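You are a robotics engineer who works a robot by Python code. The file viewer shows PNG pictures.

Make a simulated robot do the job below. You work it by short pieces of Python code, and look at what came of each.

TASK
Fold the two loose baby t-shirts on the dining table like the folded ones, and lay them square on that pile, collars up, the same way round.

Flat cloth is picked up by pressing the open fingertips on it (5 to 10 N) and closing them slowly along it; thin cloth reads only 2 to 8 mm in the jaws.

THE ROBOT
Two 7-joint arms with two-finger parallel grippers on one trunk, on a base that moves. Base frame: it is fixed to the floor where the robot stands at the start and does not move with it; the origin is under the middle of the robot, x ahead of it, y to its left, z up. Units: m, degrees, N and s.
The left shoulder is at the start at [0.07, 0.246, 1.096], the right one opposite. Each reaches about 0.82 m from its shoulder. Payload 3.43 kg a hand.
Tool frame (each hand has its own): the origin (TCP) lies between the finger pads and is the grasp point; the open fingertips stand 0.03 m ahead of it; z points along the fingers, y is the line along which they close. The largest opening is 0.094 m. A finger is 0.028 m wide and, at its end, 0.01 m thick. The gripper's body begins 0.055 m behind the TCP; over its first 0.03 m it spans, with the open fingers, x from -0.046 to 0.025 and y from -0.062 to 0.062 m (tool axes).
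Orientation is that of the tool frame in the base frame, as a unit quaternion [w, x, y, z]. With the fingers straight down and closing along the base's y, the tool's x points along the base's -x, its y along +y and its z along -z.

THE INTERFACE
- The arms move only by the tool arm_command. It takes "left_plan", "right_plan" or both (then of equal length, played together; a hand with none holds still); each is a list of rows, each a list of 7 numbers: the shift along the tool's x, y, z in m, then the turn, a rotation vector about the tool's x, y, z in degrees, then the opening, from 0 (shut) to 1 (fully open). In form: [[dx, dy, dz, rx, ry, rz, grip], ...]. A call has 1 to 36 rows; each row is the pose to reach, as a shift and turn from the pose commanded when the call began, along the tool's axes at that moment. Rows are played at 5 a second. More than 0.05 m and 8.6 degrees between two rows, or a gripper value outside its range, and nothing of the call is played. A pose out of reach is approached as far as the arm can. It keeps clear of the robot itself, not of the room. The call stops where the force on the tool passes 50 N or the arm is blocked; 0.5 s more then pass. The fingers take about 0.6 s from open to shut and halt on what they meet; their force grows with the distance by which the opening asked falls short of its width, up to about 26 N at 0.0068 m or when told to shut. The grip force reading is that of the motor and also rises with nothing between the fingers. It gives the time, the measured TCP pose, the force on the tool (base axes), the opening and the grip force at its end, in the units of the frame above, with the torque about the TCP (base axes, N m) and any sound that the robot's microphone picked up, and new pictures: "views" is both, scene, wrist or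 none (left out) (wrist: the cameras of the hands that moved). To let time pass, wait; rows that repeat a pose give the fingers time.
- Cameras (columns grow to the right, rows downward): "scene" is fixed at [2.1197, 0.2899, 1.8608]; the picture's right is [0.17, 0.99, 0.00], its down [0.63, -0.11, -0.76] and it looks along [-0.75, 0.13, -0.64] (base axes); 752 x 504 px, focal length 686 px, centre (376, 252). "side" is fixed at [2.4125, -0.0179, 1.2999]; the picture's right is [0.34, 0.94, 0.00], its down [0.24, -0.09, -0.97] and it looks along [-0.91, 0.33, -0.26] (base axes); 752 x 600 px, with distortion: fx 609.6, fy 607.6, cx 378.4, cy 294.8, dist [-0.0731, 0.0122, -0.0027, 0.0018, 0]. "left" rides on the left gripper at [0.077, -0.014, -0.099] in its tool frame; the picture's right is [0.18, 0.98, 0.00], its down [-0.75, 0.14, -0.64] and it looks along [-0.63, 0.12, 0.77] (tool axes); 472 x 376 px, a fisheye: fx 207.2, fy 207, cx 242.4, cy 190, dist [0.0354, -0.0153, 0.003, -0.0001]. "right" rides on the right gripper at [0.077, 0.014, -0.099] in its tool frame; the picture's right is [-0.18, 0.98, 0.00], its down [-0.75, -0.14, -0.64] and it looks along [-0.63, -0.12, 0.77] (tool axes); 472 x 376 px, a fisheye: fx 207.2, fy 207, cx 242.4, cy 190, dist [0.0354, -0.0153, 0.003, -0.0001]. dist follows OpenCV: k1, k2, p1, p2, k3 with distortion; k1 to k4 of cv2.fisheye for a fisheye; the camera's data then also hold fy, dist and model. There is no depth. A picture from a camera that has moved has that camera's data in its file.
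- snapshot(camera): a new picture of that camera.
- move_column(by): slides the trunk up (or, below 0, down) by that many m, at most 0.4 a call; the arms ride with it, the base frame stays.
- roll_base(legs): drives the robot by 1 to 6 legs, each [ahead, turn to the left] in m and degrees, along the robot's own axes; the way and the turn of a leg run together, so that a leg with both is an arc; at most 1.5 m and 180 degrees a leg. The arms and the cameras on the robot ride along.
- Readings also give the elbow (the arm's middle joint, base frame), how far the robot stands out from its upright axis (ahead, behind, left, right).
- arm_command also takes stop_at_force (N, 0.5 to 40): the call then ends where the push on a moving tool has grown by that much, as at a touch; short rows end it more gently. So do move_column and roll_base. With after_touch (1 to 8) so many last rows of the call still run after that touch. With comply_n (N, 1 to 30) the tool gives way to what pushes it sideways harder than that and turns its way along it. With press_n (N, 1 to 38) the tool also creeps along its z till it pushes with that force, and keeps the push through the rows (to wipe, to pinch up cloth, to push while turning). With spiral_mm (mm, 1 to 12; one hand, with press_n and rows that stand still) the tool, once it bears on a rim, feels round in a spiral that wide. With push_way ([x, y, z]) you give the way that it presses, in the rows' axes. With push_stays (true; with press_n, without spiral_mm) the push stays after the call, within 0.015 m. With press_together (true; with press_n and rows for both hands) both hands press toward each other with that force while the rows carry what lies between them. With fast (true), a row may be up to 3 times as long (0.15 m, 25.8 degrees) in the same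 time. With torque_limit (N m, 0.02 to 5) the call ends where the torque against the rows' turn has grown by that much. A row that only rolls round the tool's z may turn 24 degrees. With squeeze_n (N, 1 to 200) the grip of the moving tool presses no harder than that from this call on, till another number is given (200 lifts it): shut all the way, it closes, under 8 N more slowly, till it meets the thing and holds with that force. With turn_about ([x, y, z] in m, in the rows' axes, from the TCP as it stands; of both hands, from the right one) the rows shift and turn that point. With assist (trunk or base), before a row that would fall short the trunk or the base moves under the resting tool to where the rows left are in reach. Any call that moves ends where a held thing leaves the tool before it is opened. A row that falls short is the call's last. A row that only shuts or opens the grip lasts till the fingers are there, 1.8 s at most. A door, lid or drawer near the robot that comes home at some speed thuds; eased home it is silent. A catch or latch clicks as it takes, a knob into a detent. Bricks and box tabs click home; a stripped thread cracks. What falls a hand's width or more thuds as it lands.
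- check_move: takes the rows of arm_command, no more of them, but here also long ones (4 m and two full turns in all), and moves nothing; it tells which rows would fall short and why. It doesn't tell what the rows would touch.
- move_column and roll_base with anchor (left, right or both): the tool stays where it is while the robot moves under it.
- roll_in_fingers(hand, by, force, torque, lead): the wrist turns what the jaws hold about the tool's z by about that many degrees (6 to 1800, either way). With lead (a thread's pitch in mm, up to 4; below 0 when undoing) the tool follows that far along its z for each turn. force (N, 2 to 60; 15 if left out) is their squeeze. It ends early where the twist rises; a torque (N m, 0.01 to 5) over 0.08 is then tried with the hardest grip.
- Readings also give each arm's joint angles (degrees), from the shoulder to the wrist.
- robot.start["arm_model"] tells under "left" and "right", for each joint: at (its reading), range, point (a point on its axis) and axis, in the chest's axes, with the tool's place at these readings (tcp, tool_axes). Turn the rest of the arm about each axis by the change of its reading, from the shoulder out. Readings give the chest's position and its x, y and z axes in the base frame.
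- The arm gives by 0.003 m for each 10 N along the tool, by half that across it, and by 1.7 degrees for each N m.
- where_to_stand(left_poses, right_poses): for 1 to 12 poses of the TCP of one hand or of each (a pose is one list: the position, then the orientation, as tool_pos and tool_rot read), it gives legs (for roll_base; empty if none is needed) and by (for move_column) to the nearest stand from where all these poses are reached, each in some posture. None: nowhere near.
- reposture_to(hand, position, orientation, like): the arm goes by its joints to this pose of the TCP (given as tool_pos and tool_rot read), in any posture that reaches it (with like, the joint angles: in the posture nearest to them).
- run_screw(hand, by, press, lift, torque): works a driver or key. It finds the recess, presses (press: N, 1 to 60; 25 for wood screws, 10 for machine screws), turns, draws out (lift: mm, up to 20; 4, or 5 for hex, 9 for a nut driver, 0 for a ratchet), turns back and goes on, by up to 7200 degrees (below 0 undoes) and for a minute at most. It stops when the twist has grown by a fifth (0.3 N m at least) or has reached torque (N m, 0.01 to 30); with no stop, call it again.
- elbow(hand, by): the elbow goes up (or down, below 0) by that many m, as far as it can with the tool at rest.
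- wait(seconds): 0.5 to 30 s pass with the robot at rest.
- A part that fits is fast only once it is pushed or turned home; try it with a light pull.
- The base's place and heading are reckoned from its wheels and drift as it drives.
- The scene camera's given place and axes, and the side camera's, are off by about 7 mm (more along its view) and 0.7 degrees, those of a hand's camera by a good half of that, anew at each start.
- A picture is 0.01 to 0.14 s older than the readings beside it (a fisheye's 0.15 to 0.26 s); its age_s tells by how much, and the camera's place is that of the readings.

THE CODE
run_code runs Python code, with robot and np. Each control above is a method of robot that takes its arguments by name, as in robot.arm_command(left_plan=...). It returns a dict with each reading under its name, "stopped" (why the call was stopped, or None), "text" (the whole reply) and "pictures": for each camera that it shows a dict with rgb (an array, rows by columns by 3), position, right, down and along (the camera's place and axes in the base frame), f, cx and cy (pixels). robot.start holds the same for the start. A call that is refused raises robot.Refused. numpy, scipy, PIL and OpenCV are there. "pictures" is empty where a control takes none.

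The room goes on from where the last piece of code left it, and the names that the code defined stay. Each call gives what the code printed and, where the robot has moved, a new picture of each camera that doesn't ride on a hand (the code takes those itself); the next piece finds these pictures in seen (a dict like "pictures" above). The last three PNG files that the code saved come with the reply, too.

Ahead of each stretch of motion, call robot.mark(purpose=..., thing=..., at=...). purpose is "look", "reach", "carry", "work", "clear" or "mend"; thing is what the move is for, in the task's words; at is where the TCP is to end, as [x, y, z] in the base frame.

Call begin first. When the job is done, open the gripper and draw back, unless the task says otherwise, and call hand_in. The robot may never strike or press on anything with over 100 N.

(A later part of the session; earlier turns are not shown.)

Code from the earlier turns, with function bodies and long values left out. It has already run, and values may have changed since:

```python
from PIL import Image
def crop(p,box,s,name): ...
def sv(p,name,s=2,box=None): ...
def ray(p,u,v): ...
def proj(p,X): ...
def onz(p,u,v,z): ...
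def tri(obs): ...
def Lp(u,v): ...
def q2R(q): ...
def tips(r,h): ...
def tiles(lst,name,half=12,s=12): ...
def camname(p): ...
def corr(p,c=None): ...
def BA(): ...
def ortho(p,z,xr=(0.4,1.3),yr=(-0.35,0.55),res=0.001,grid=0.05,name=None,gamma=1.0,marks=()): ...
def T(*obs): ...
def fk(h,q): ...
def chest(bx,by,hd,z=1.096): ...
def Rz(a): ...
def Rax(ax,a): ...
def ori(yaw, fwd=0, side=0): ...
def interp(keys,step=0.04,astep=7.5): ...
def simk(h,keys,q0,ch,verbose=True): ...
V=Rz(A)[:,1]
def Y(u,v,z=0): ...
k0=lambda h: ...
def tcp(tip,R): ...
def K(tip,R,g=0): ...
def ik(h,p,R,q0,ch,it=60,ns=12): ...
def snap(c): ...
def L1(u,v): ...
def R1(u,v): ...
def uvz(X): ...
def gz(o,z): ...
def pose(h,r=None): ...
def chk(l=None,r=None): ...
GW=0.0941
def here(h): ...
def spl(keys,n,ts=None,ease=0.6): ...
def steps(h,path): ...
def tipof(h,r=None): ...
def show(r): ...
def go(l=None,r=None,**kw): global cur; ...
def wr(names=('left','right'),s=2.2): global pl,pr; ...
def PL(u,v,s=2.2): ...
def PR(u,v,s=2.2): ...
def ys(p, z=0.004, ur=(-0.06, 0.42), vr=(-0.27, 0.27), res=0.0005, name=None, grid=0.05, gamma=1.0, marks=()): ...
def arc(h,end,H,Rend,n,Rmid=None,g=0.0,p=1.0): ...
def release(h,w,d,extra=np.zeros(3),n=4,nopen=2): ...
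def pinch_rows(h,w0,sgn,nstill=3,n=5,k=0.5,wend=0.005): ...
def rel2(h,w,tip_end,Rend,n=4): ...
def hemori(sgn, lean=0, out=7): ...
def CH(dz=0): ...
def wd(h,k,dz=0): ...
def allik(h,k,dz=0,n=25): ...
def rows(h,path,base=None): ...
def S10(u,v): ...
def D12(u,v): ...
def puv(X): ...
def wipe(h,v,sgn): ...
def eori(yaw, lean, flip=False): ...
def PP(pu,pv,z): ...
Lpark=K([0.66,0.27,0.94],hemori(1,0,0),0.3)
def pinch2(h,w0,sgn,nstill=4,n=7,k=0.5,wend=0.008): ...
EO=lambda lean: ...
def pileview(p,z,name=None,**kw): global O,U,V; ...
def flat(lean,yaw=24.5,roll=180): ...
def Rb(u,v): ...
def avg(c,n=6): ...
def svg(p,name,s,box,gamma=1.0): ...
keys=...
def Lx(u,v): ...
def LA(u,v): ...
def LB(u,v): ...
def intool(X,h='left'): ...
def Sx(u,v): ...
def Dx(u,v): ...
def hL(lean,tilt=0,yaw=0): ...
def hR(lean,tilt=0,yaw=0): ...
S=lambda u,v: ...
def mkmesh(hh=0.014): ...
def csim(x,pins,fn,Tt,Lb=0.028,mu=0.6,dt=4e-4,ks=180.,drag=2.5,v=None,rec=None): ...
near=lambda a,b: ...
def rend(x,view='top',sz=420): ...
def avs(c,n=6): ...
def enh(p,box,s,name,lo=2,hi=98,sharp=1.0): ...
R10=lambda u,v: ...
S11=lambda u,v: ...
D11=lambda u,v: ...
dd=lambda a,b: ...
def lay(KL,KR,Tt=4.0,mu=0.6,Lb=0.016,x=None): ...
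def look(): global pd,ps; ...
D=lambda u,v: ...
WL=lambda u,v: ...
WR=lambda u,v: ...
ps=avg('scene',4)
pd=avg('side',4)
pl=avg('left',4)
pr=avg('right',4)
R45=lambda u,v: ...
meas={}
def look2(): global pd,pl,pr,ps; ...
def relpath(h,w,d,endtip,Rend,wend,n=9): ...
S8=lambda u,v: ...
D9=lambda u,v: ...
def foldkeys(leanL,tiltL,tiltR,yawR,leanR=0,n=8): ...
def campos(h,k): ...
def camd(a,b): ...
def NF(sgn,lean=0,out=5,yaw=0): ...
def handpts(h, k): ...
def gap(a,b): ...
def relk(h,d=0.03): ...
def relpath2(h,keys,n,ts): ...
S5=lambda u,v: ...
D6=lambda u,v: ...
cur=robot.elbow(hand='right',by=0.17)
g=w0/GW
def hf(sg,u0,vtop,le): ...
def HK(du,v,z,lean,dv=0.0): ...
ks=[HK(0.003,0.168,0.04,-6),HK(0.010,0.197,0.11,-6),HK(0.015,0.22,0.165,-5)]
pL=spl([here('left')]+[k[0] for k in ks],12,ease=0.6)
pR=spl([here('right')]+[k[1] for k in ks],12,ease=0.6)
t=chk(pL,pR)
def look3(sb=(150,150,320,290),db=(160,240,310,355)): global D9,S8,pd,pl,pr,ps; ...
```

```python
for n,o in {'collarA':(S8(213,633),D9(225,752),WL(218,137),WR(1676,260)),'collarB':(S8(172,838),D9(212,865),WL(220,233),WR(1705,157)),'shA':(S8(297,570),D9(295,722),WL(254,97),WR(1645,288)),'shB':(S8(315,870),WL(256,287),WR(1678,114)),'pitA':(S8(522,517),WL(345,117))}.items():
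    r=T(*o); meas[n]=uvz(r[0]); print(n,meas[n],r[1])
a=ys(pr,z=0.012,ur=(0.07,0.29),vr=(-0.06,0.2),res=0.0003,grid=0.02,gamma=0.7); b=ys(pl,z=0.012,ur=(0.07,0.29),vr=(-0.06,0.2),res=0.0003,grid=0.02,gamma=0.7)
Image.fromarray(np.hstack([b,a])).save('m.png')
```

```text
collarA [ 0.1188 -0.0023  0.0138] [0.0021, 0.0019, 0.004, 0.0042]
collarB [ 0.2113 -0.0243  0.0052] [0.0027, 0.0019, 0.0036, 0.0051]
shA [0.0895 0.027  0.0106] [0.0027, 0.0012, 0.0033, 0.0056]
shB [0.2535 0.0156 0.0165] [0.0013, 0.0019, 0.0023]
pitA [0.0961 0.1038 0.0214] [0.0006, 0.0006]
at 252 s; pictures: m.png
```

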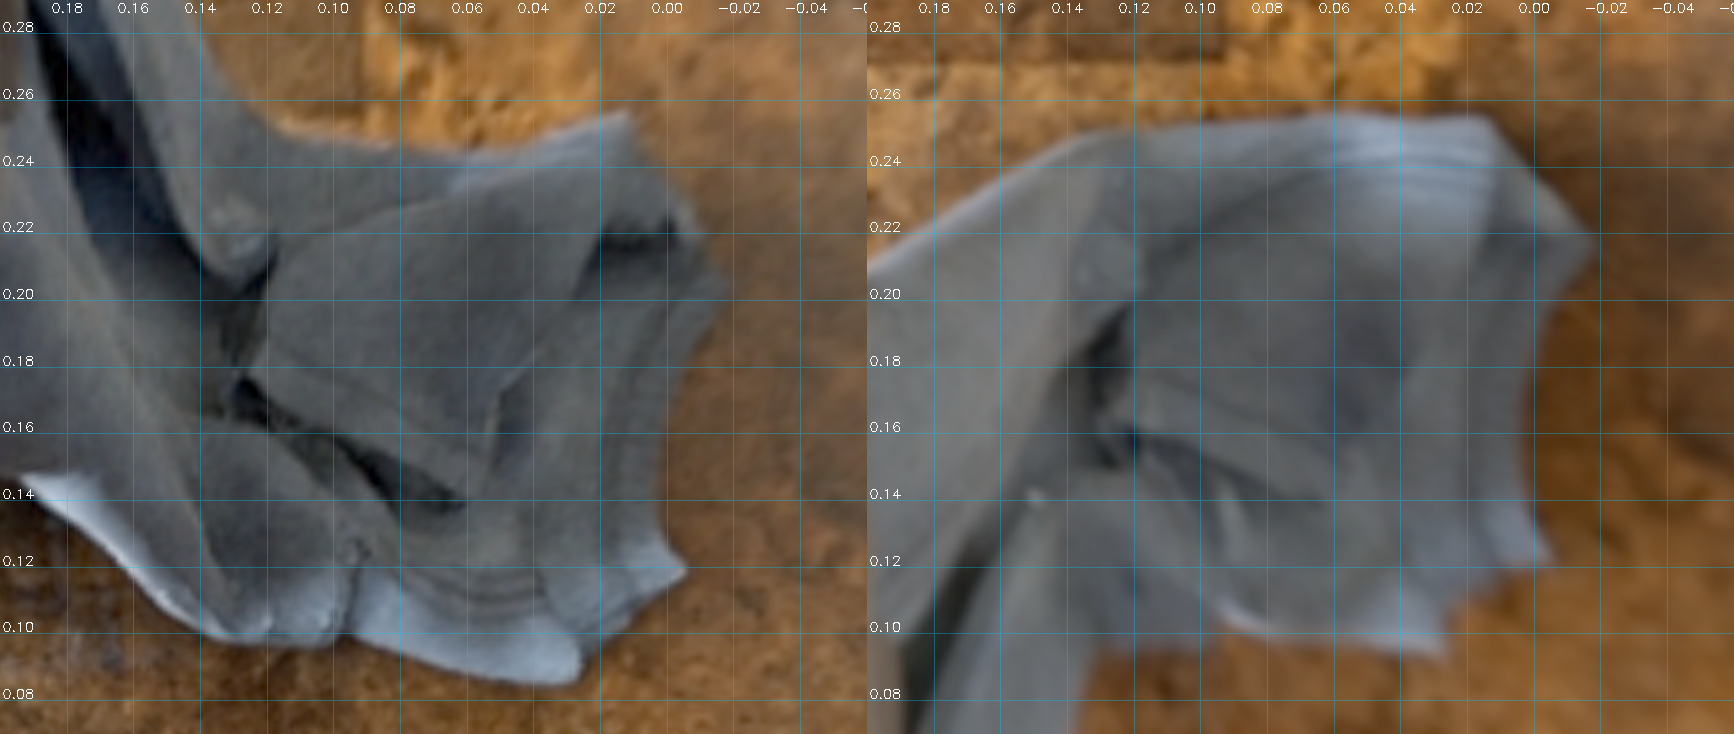

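```python
ks=[HK(0.014,0.19,0.137,-1),HK(0.012,0.15,0.125,8,-0.001),HK(0.010,0.095,0.103,22,-0.002),HK(0.009,0.052,0.068,34,-0.004),HK(0.009,0.031,0.033,42,-0.005)]
pL=spl([here('left')]+[k[0] for k in ks],20,ease=0.55); pR=spl([here('right')]+[k[1] for k in ks],20,ease=0.55)
print(steps('left',pL),steps('right',pR),min(gap(x,y) for x,y in zip(pL,pR)))
w=HK(0.009,0.005,0.028,36,-0.005)
t=chk(pL+[w[0]],pR+[w[1]])
if 'every row' in t:
    go(pL,pR); look3((120,150,290,290),(140,250,290,360))
```

```text
(np.float64(0.018), np.float64(3.9)) (np.float64(0.019), np.float64(3.9)) 0.018
left hand would fall short: row 11 (row 11: the arm would meet the robot's body; short by 0.008 m and 2.0 degrees; another posture of the arm reaches the last pose; with assist the robot looks for a place from which the rows are in reach)
at 252 s; pictures: scene, side
```

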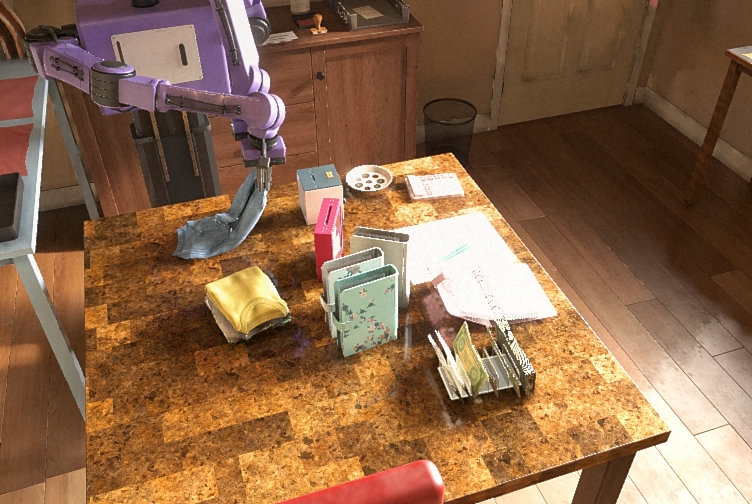

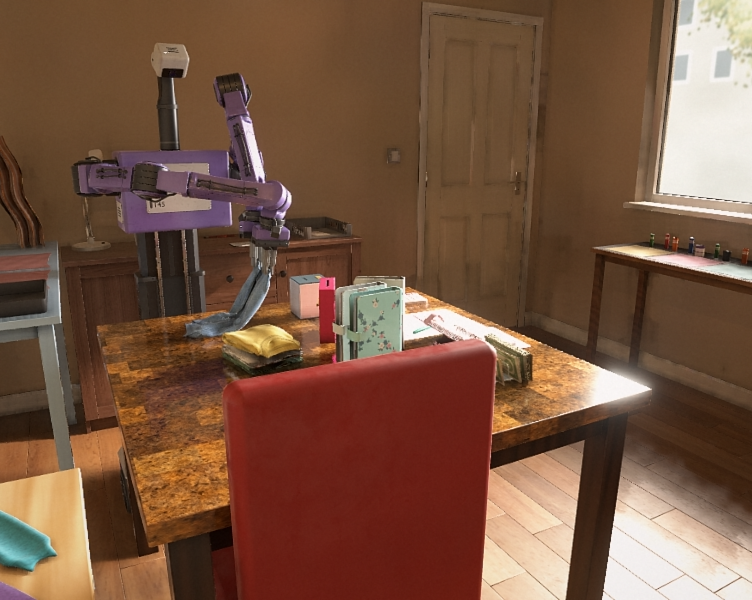

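```python
def hfold(leans,n=20):
    ks=[HK(0.014,0.19,0.135,leans[0]),HK(0.013,0.15,0.122,leans[1],-0.001),HK(0.011,0.095,0.102,leans[2],-0.002),HK(0.009,0.052,0.068,leans[3],-0.004),HK(0.009,0.031,0.032,leans[4],-0.005)]
    return spl([here('left')]+[k[0] for k in ks],n,ease=0.55),spl([here('right')]+[k[1] for k in ks],n,ease=0.55)
for leans in ((-5,-3,4,14,22),(-5,0,8,16,22),(-8,-8,0,12,25),(-3,3,10,16,20)):
    pL,pR=hfold(leans); w=[HK(0.009,0.005,0.028,12,-0.005),HK(0.009,-0.012,0.03,8,-0.005),HK(0.009,-0.005,0.07,0,-0.005)]
    print(leans,end=' '); chk(pL+[k[0] for k in w],pR+[k[1] for k in w])
q=cur['left_joint angles']
for k in pL[::3]:
    q,e,pts=ik('left',k[0],k[1],q,CH()); print(q.round(0),pts[3].round(2),round(e,4))
```

```text
(-5, -3, 4, 14, 22) left hand would fall short: row 16 (row 16: the arm would meet the robot's body; short by 0.01 m and 2.0 degrees; another posture of the arm reaches the last pose; with assist the robot looks for a place from which the rows are in reach)
(-5, 0, 8, 16, 22) left hand would fall short: row 17 (row 17: the arm would meet the robot's body; short by 0.009 m and 1.0 degrees; another posture of the arm reaches the last pose; with assist the robot looks for a place from which the rows are in reach)
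(-8, -8, 0, 12, 25) left hand would fall short: row 14 (row 14: the arm would meet the robot's body; short by 0.011 m and 3.0 degrees; another posture of the arm reaches the last pose; with assist the robot looks for a place from which the rows are in reach)
(-3, 3, 10, 16, 20) every row is in reach
[161. -12.  12. 140.  47. -18. -22.] [0.45 0.24 1.44] 0.0
[158. -12.  16. 139.  37. -12. -13.] [0.47 0.24 1.43] 0.0
[157. -20.  24. 135.  24. -12.  11.] [0.47 0.19 1.42] 0.0
[149. -20.  34. 126. -32. -24.  79.] [0.5  0.19 1.4 ] 0.0
[132. -17.  43. 115. -50. -48. 107.] [0.56 0.21 1.35] 0.0
[116. -16.  47. 105. -56. -66. 119.] [0.59 0.23 1.28] 0.0
[105. -14.  50. 100. -61. -78. 124.] [0.61 0.24 1.23] 0.0
at 252 s; pictures: scene, side
```

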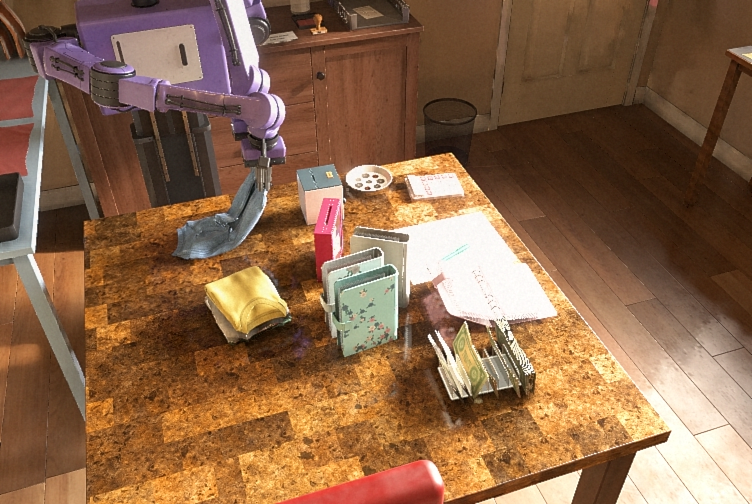

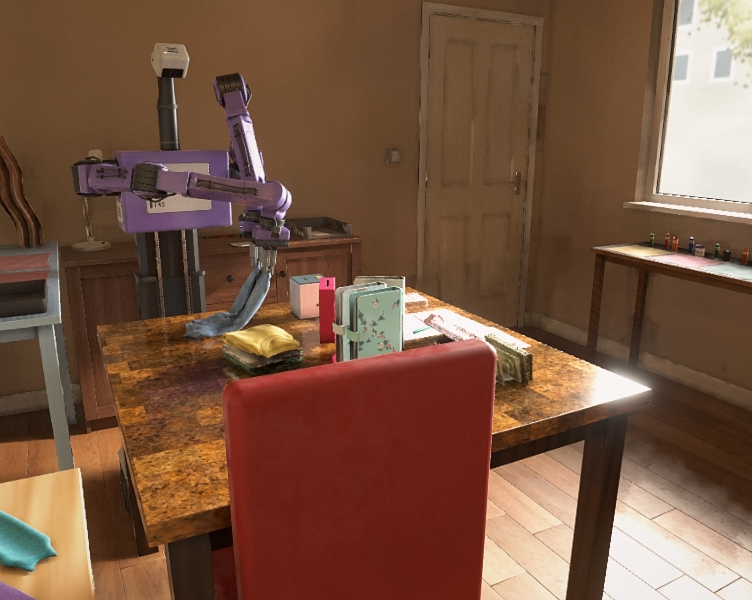

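```python
res={}
for leans in ((-3,3,10,16,20),(-2,4,11,16,19),(-2,5,12,17,20),(-3,3,9,14,17),(0,6,12,16,18)):
  for n in (20,24):
    pL,pR=hfold(leans,n); res[(leans,n)]='every row' in robot.check_move(left_plan=rows('left',pL),right_plan=rows('right',pR))['text']
print(res)
ok=[k for k,v in res.items() if v]
if ok:
    ch_=[k for k in ok if res[(k[0],20)] and res[(k[0],24)]] or ok
    pL,pR=hfold(*ch_[0]); print(ch_[0],steps('left',pL),min(gap(x,y) for x,y in zip(pL,pR)))
    go(pL,pR); look3((120,150,290,290),(140,250,290,360))
```

```text
{((-3, 3, 10, 16, 20), 20): True, ((-3, 3, 10, 16, 20), 24): True, ((-2, 4, 11, 16, 19), 20): True, ((-2, 4, 11, 16, 19), 24): True, ((-2, 5, 12, 17, 20), 20): True, ((-2, 5, 12, 17, 20), 24): True, ((-3, 3, 9, 14, 17), 20): True, ((-3, 3, 9, 14, 17), 24): True, ((0, 6, 12, 16, 18), 20): True, ((0, 6, 12, 16, 18), 24): True}
((-3, 3, 10, 16, 20), 20) (np.float64(0.019), np.float64(2.3)) 0.018
t 258.1 stopped None
  left tip [0.6399 0.0678 0.7911] uvz [0.1232 0.0344 0.0316] F [0.8, 0.0, 0.3] w 0.0038 gf 25.9 q [109, -20, 46, 98, -57, -71, 121] elb [0.601, 0.211, 1.249]
  right tip [0.7368 0.074  0.7913] uvz [0.2201 0.0273 0.0318] F [-0.1, -0.1, 0.4] w 0.0042 gf 7.4 q [73, 35, 81, 98, 71, 68, 42] elb [0.674, -0.3, 1.101]
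   ["left joints allow a turn about the tool's z of: [310.0, -10.0]", "right joints allow a turn about the tool's z of: [170.0, -210.0]"]
at 258 s; pictures: scene, side, s.png, d.png, w.png
```

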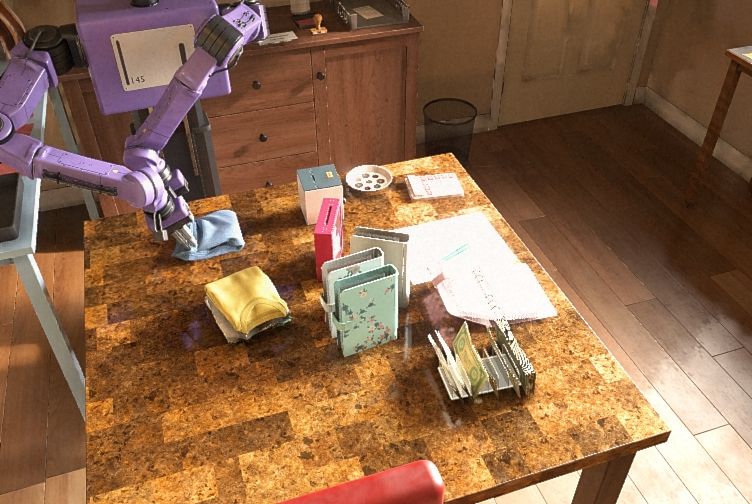

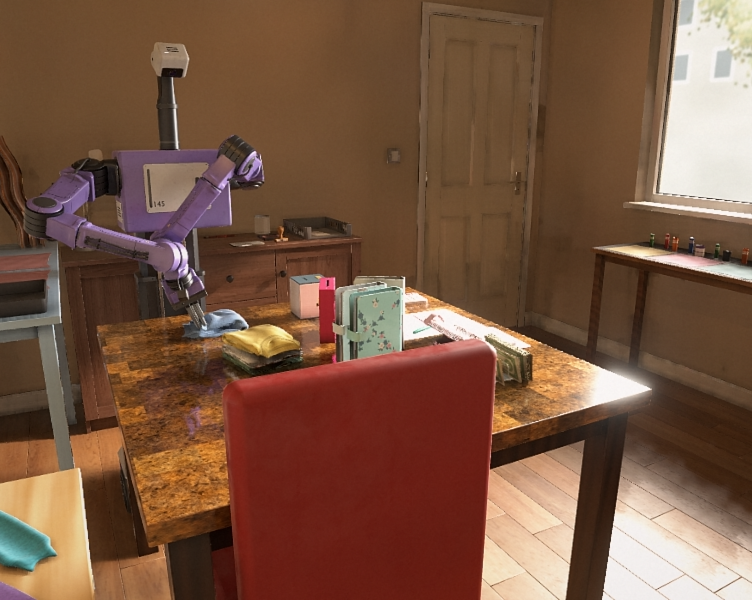

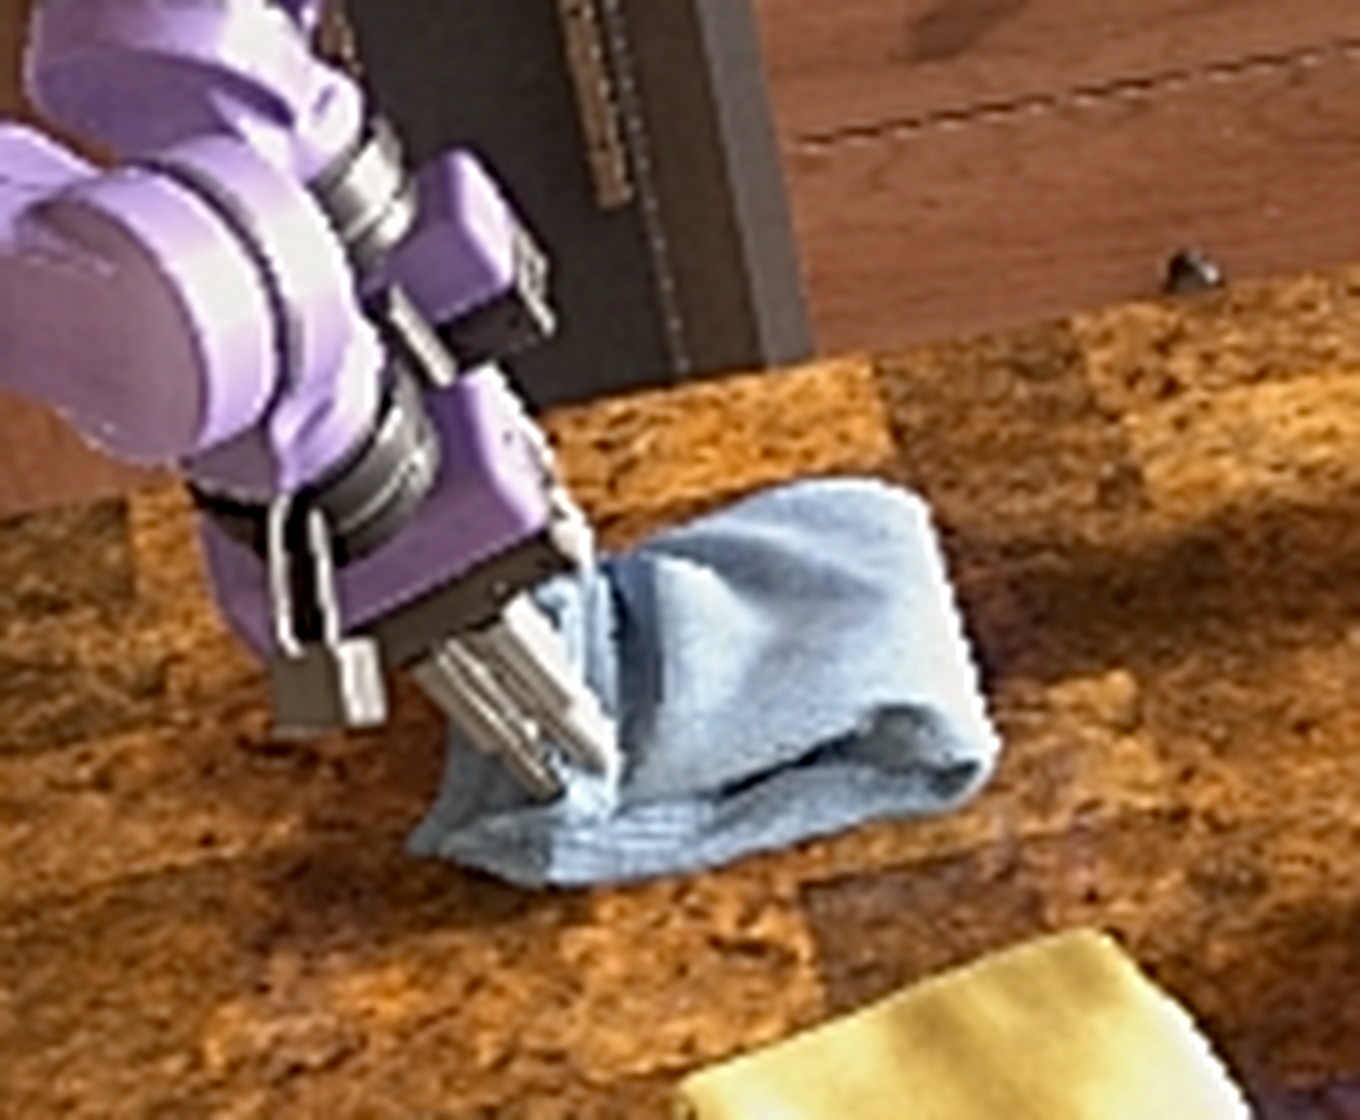

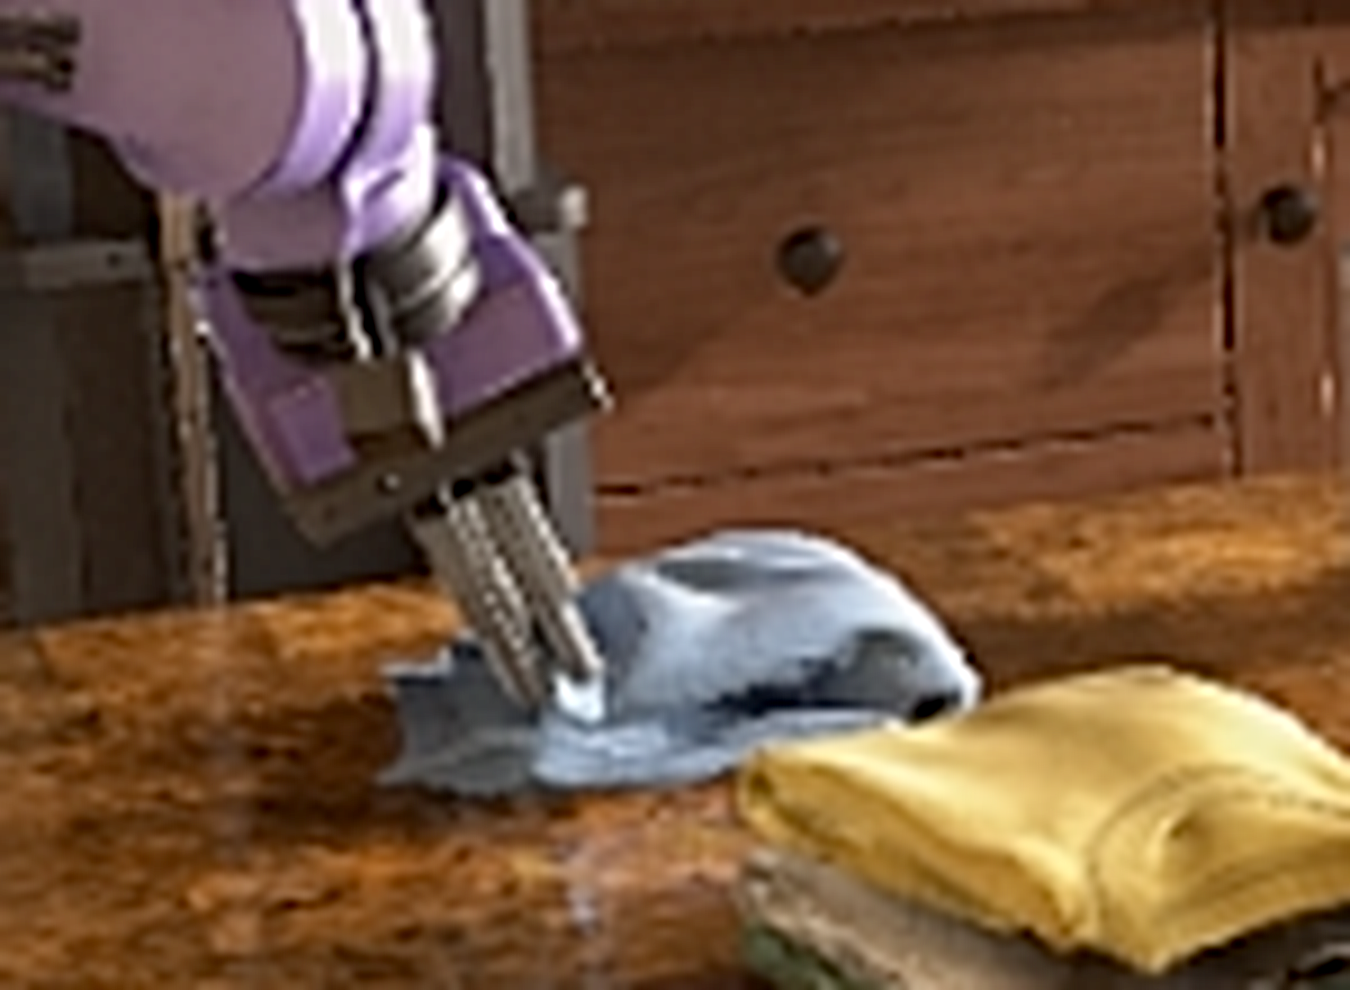

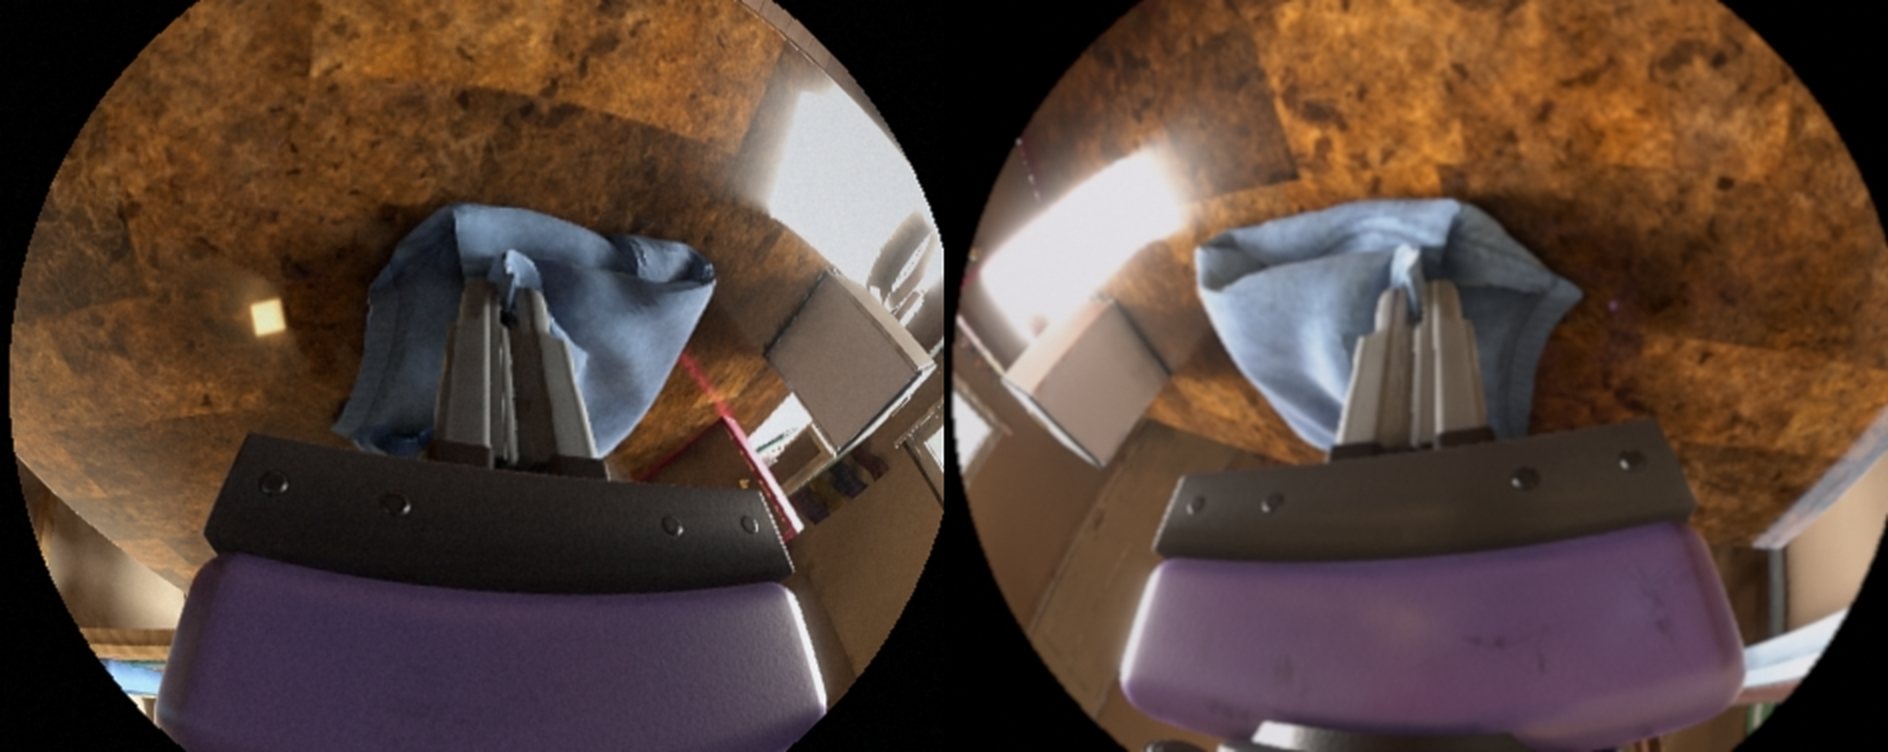

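```python
for n,o in {'collarB':(S8(408,845),D9(375,778),WL(333,431),WR(1582,295)),'collarA':(D9(383,668),WL(368,295)),'shB':(S8(552,870),D9(532,775),WR(1455,200)),'shA':(WL(455,207),D9(455,642)),'foldfar':(S8(990,765),D9(975,700),WR(1196,255)),'foldnear':(WL(714,270),S8(915,500)),'top':(S8(655,553),D9(628,565)),'hemfar':(S8(600,810),D9(592,715),WR(1405,247))}.items():
    r=T(*o); meas[n]=uvz(r[0]); print(n,meas[n],r[1])
a=ys(pr,z=0.02,ur=(0.06,0.28),vr=(-0.05,0.19),res=0.0003,grid=0.02,gamma=0.8); b=ys(pl,z=0.02,ur=(0.06,0.28),vr=(-0.05,0.19),res=0.0003,grid=0.02,gamma=0.8)
Image.fromarray(np.hstack([b,a])).save('m.png')
```

```text
collarB [ 0.2153 -0.0276  0.0064] [0.0026, 0.0008, 0.0009, 0.0025]
collarA [ 0.1222 -0.0083  0.0132] [0.0002, 0.0002]
shB [0.2594 0.0137 0.0177] [0.0044, 0.0037, 0.0025]
shA [0.0886 0.0214 0.0088] [0.0002, 0.0002]
foldfar [0.2466 0.1529 0.0178] [0.0006, 0.0027, 0.0026]
foldnear [0.1029 0.1537 0.0227] [0.0012, 0.0012]
top [0.1346 0.0683 0.0419] [0.0021, 0.0021]
hemfar [0.2475 0.0324 0.0287] [0.0032, 0.001, 0.0024]
at 258 s; pictures: m.png
```

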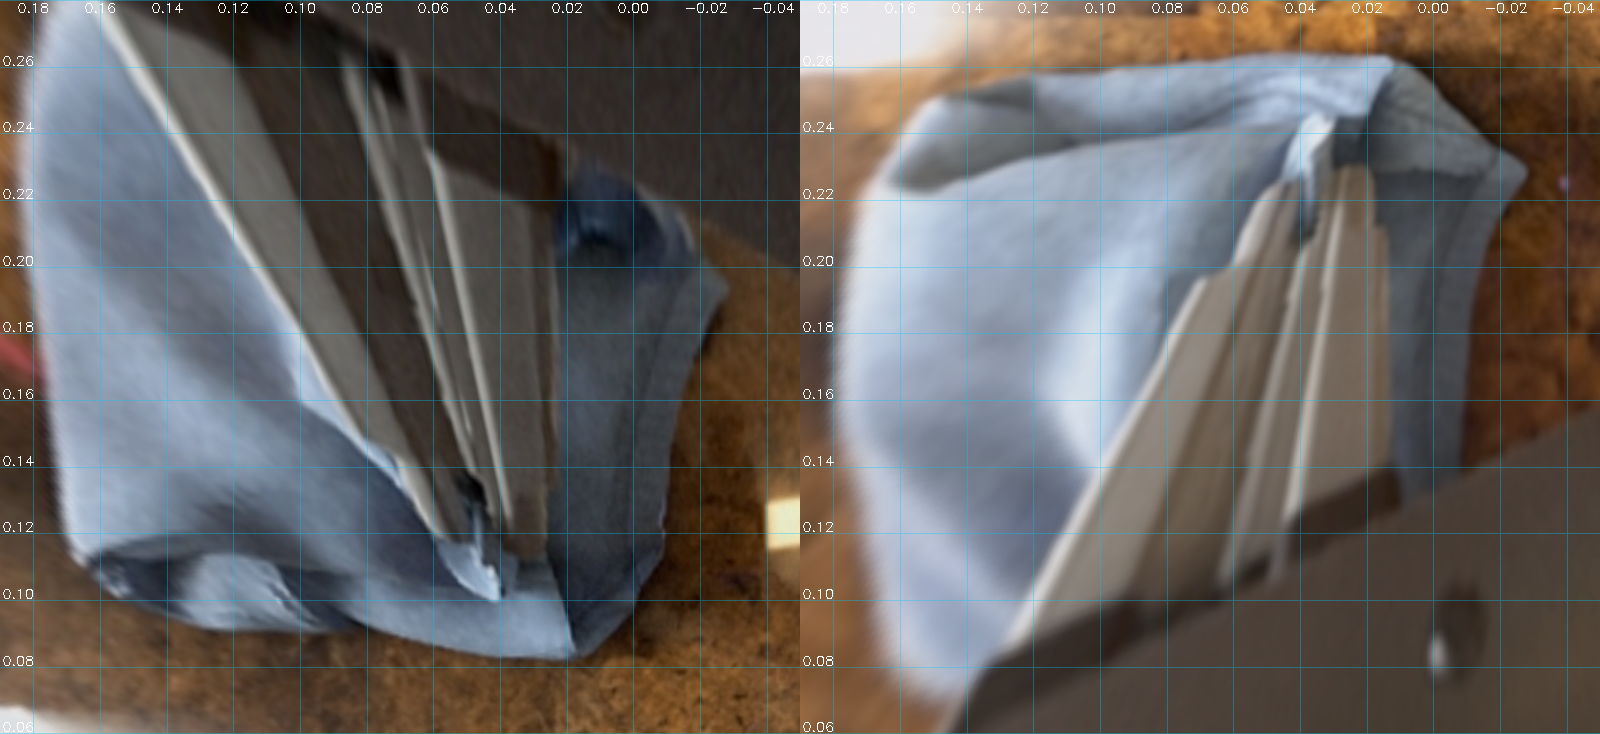

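```python
print(Lpark[0].round(3),uvz(Lpark[0]),Lpark[1].round(2))
for k in keys: print(puv(k[0]+0.03*k[1][:,2]),k[1][:,2].round(2),k[1][:,0].round(2),k[2])
g2=0.02/GW
def G(k,g): return (k[0],k[1],g)
k1=HK(0.009,0.023,0.029,18,-0.005)
W=[HK(0.009,-0.002,0.027,11,-0.005),HK(0.009,-0.017,0.029,7,-0.005)]
outL=[K(Y(0.115,-0.01,0.075),NF(-1,3,8),g2)]; outR=[K(Y(0.225,-0.015,0.075),NF(1,3,8),g2)]
def seq(h,i,out): return spl([here(h),k1[i]],2)+[G(k1[i],g2*0.6),G(k1[i],g2),G(k1[i],g2)]+spl([G(k1[i],g2),G(W[0][i],g2),G(W[1][i],g2)]+out,10,ts=[0,1,1.6,2.6],ease=0.3)
pL=seq('left',0,outL); pR=seq('right',1,outR)
print(steps('left',pL),steps('right',pR),min(gap(x,y) for x,y in zip(pL,pR)))
t=chk(pL,pR)
```

```text
[0.66 0.27 0.97] [0.1706 0.232  0.2105] [[-0.14  0.99  0.  ]
 [ 0.99  0.14  0.  ]
 [ 0.    0.   -1.  ]]
[-0.1956  0.1964  0.1805] [ 0.   -0.01 -1.  ] [-0.13  0.99 -0.01] 0.3
[-0.1956  0.1737  0.1905] [ 0.07 -0.42 -0.91] [-0.93  0.3  -0.21] 0.5
[-0.1993  0.1535  0.2005] [ 0.2  -0.74 -0.64] [-0.75 -0.53  0.38] 0.6376195536663124
[-0.2117  0.1262  0.2105] [ 0.36 -0.89 -0.28] [ 0.1  -0.26  0.96] 0.6376195536663124
(np.float64(0.013), np.float64(2.2)) (np.float64(0.014), np.float64(2.2)) 0.019
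every row is in reach
at 258 s; pictures: scene, side
```

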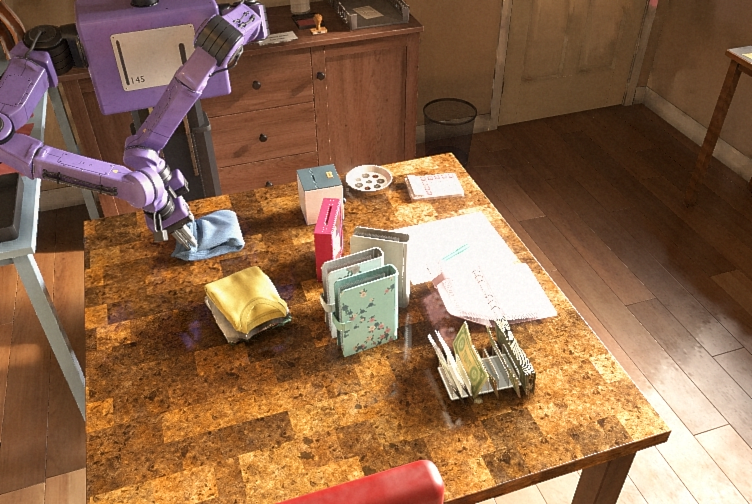

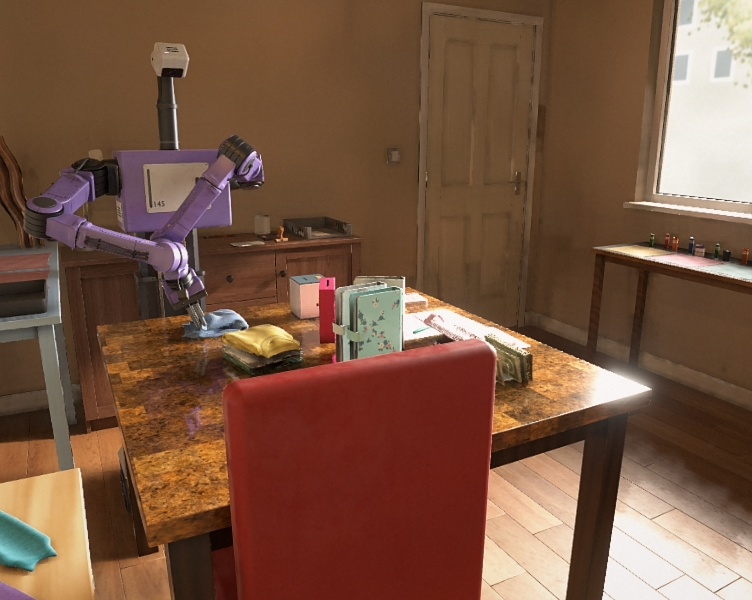

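```python
robot.mark(purpose='clear',thing='blue t-shirt: let go of the hem and stroke it flat',at=pR[-1][0].tolist())
go(pL,pR); look3((120,150,290,290),(140,250,290,360))
```

```text
t 262.2 stopped None
  left tip [0.6381 0.023  0.8342] uvz [ 0.1153 -0.0098  0.0747] F [0.3, 0.5, 0.0] w 0.0199 gf 0.1 q [109, -6, 56, 108, -71, -66, 126] elb [0.607, 0.272, 1.257]
  right tip [0.7464 0.0331 0.8348] uvz [ 0.224  -0.0144  0.0753] F [0.0, 0.0, 0.0] w 0.0199 gf 0.1 q [86, 31, 74, 99, 67, 86, 44] elb [0.691, -0.282, 1.154]
   ["left joints allow a turn about the tool's z of: [300.0, -50.0]", "right joints allow a turn about the tool's z of: [200.0, -220.0]"]
at 262 s; pictures: scene, side, s.png, d.png, w.png
```

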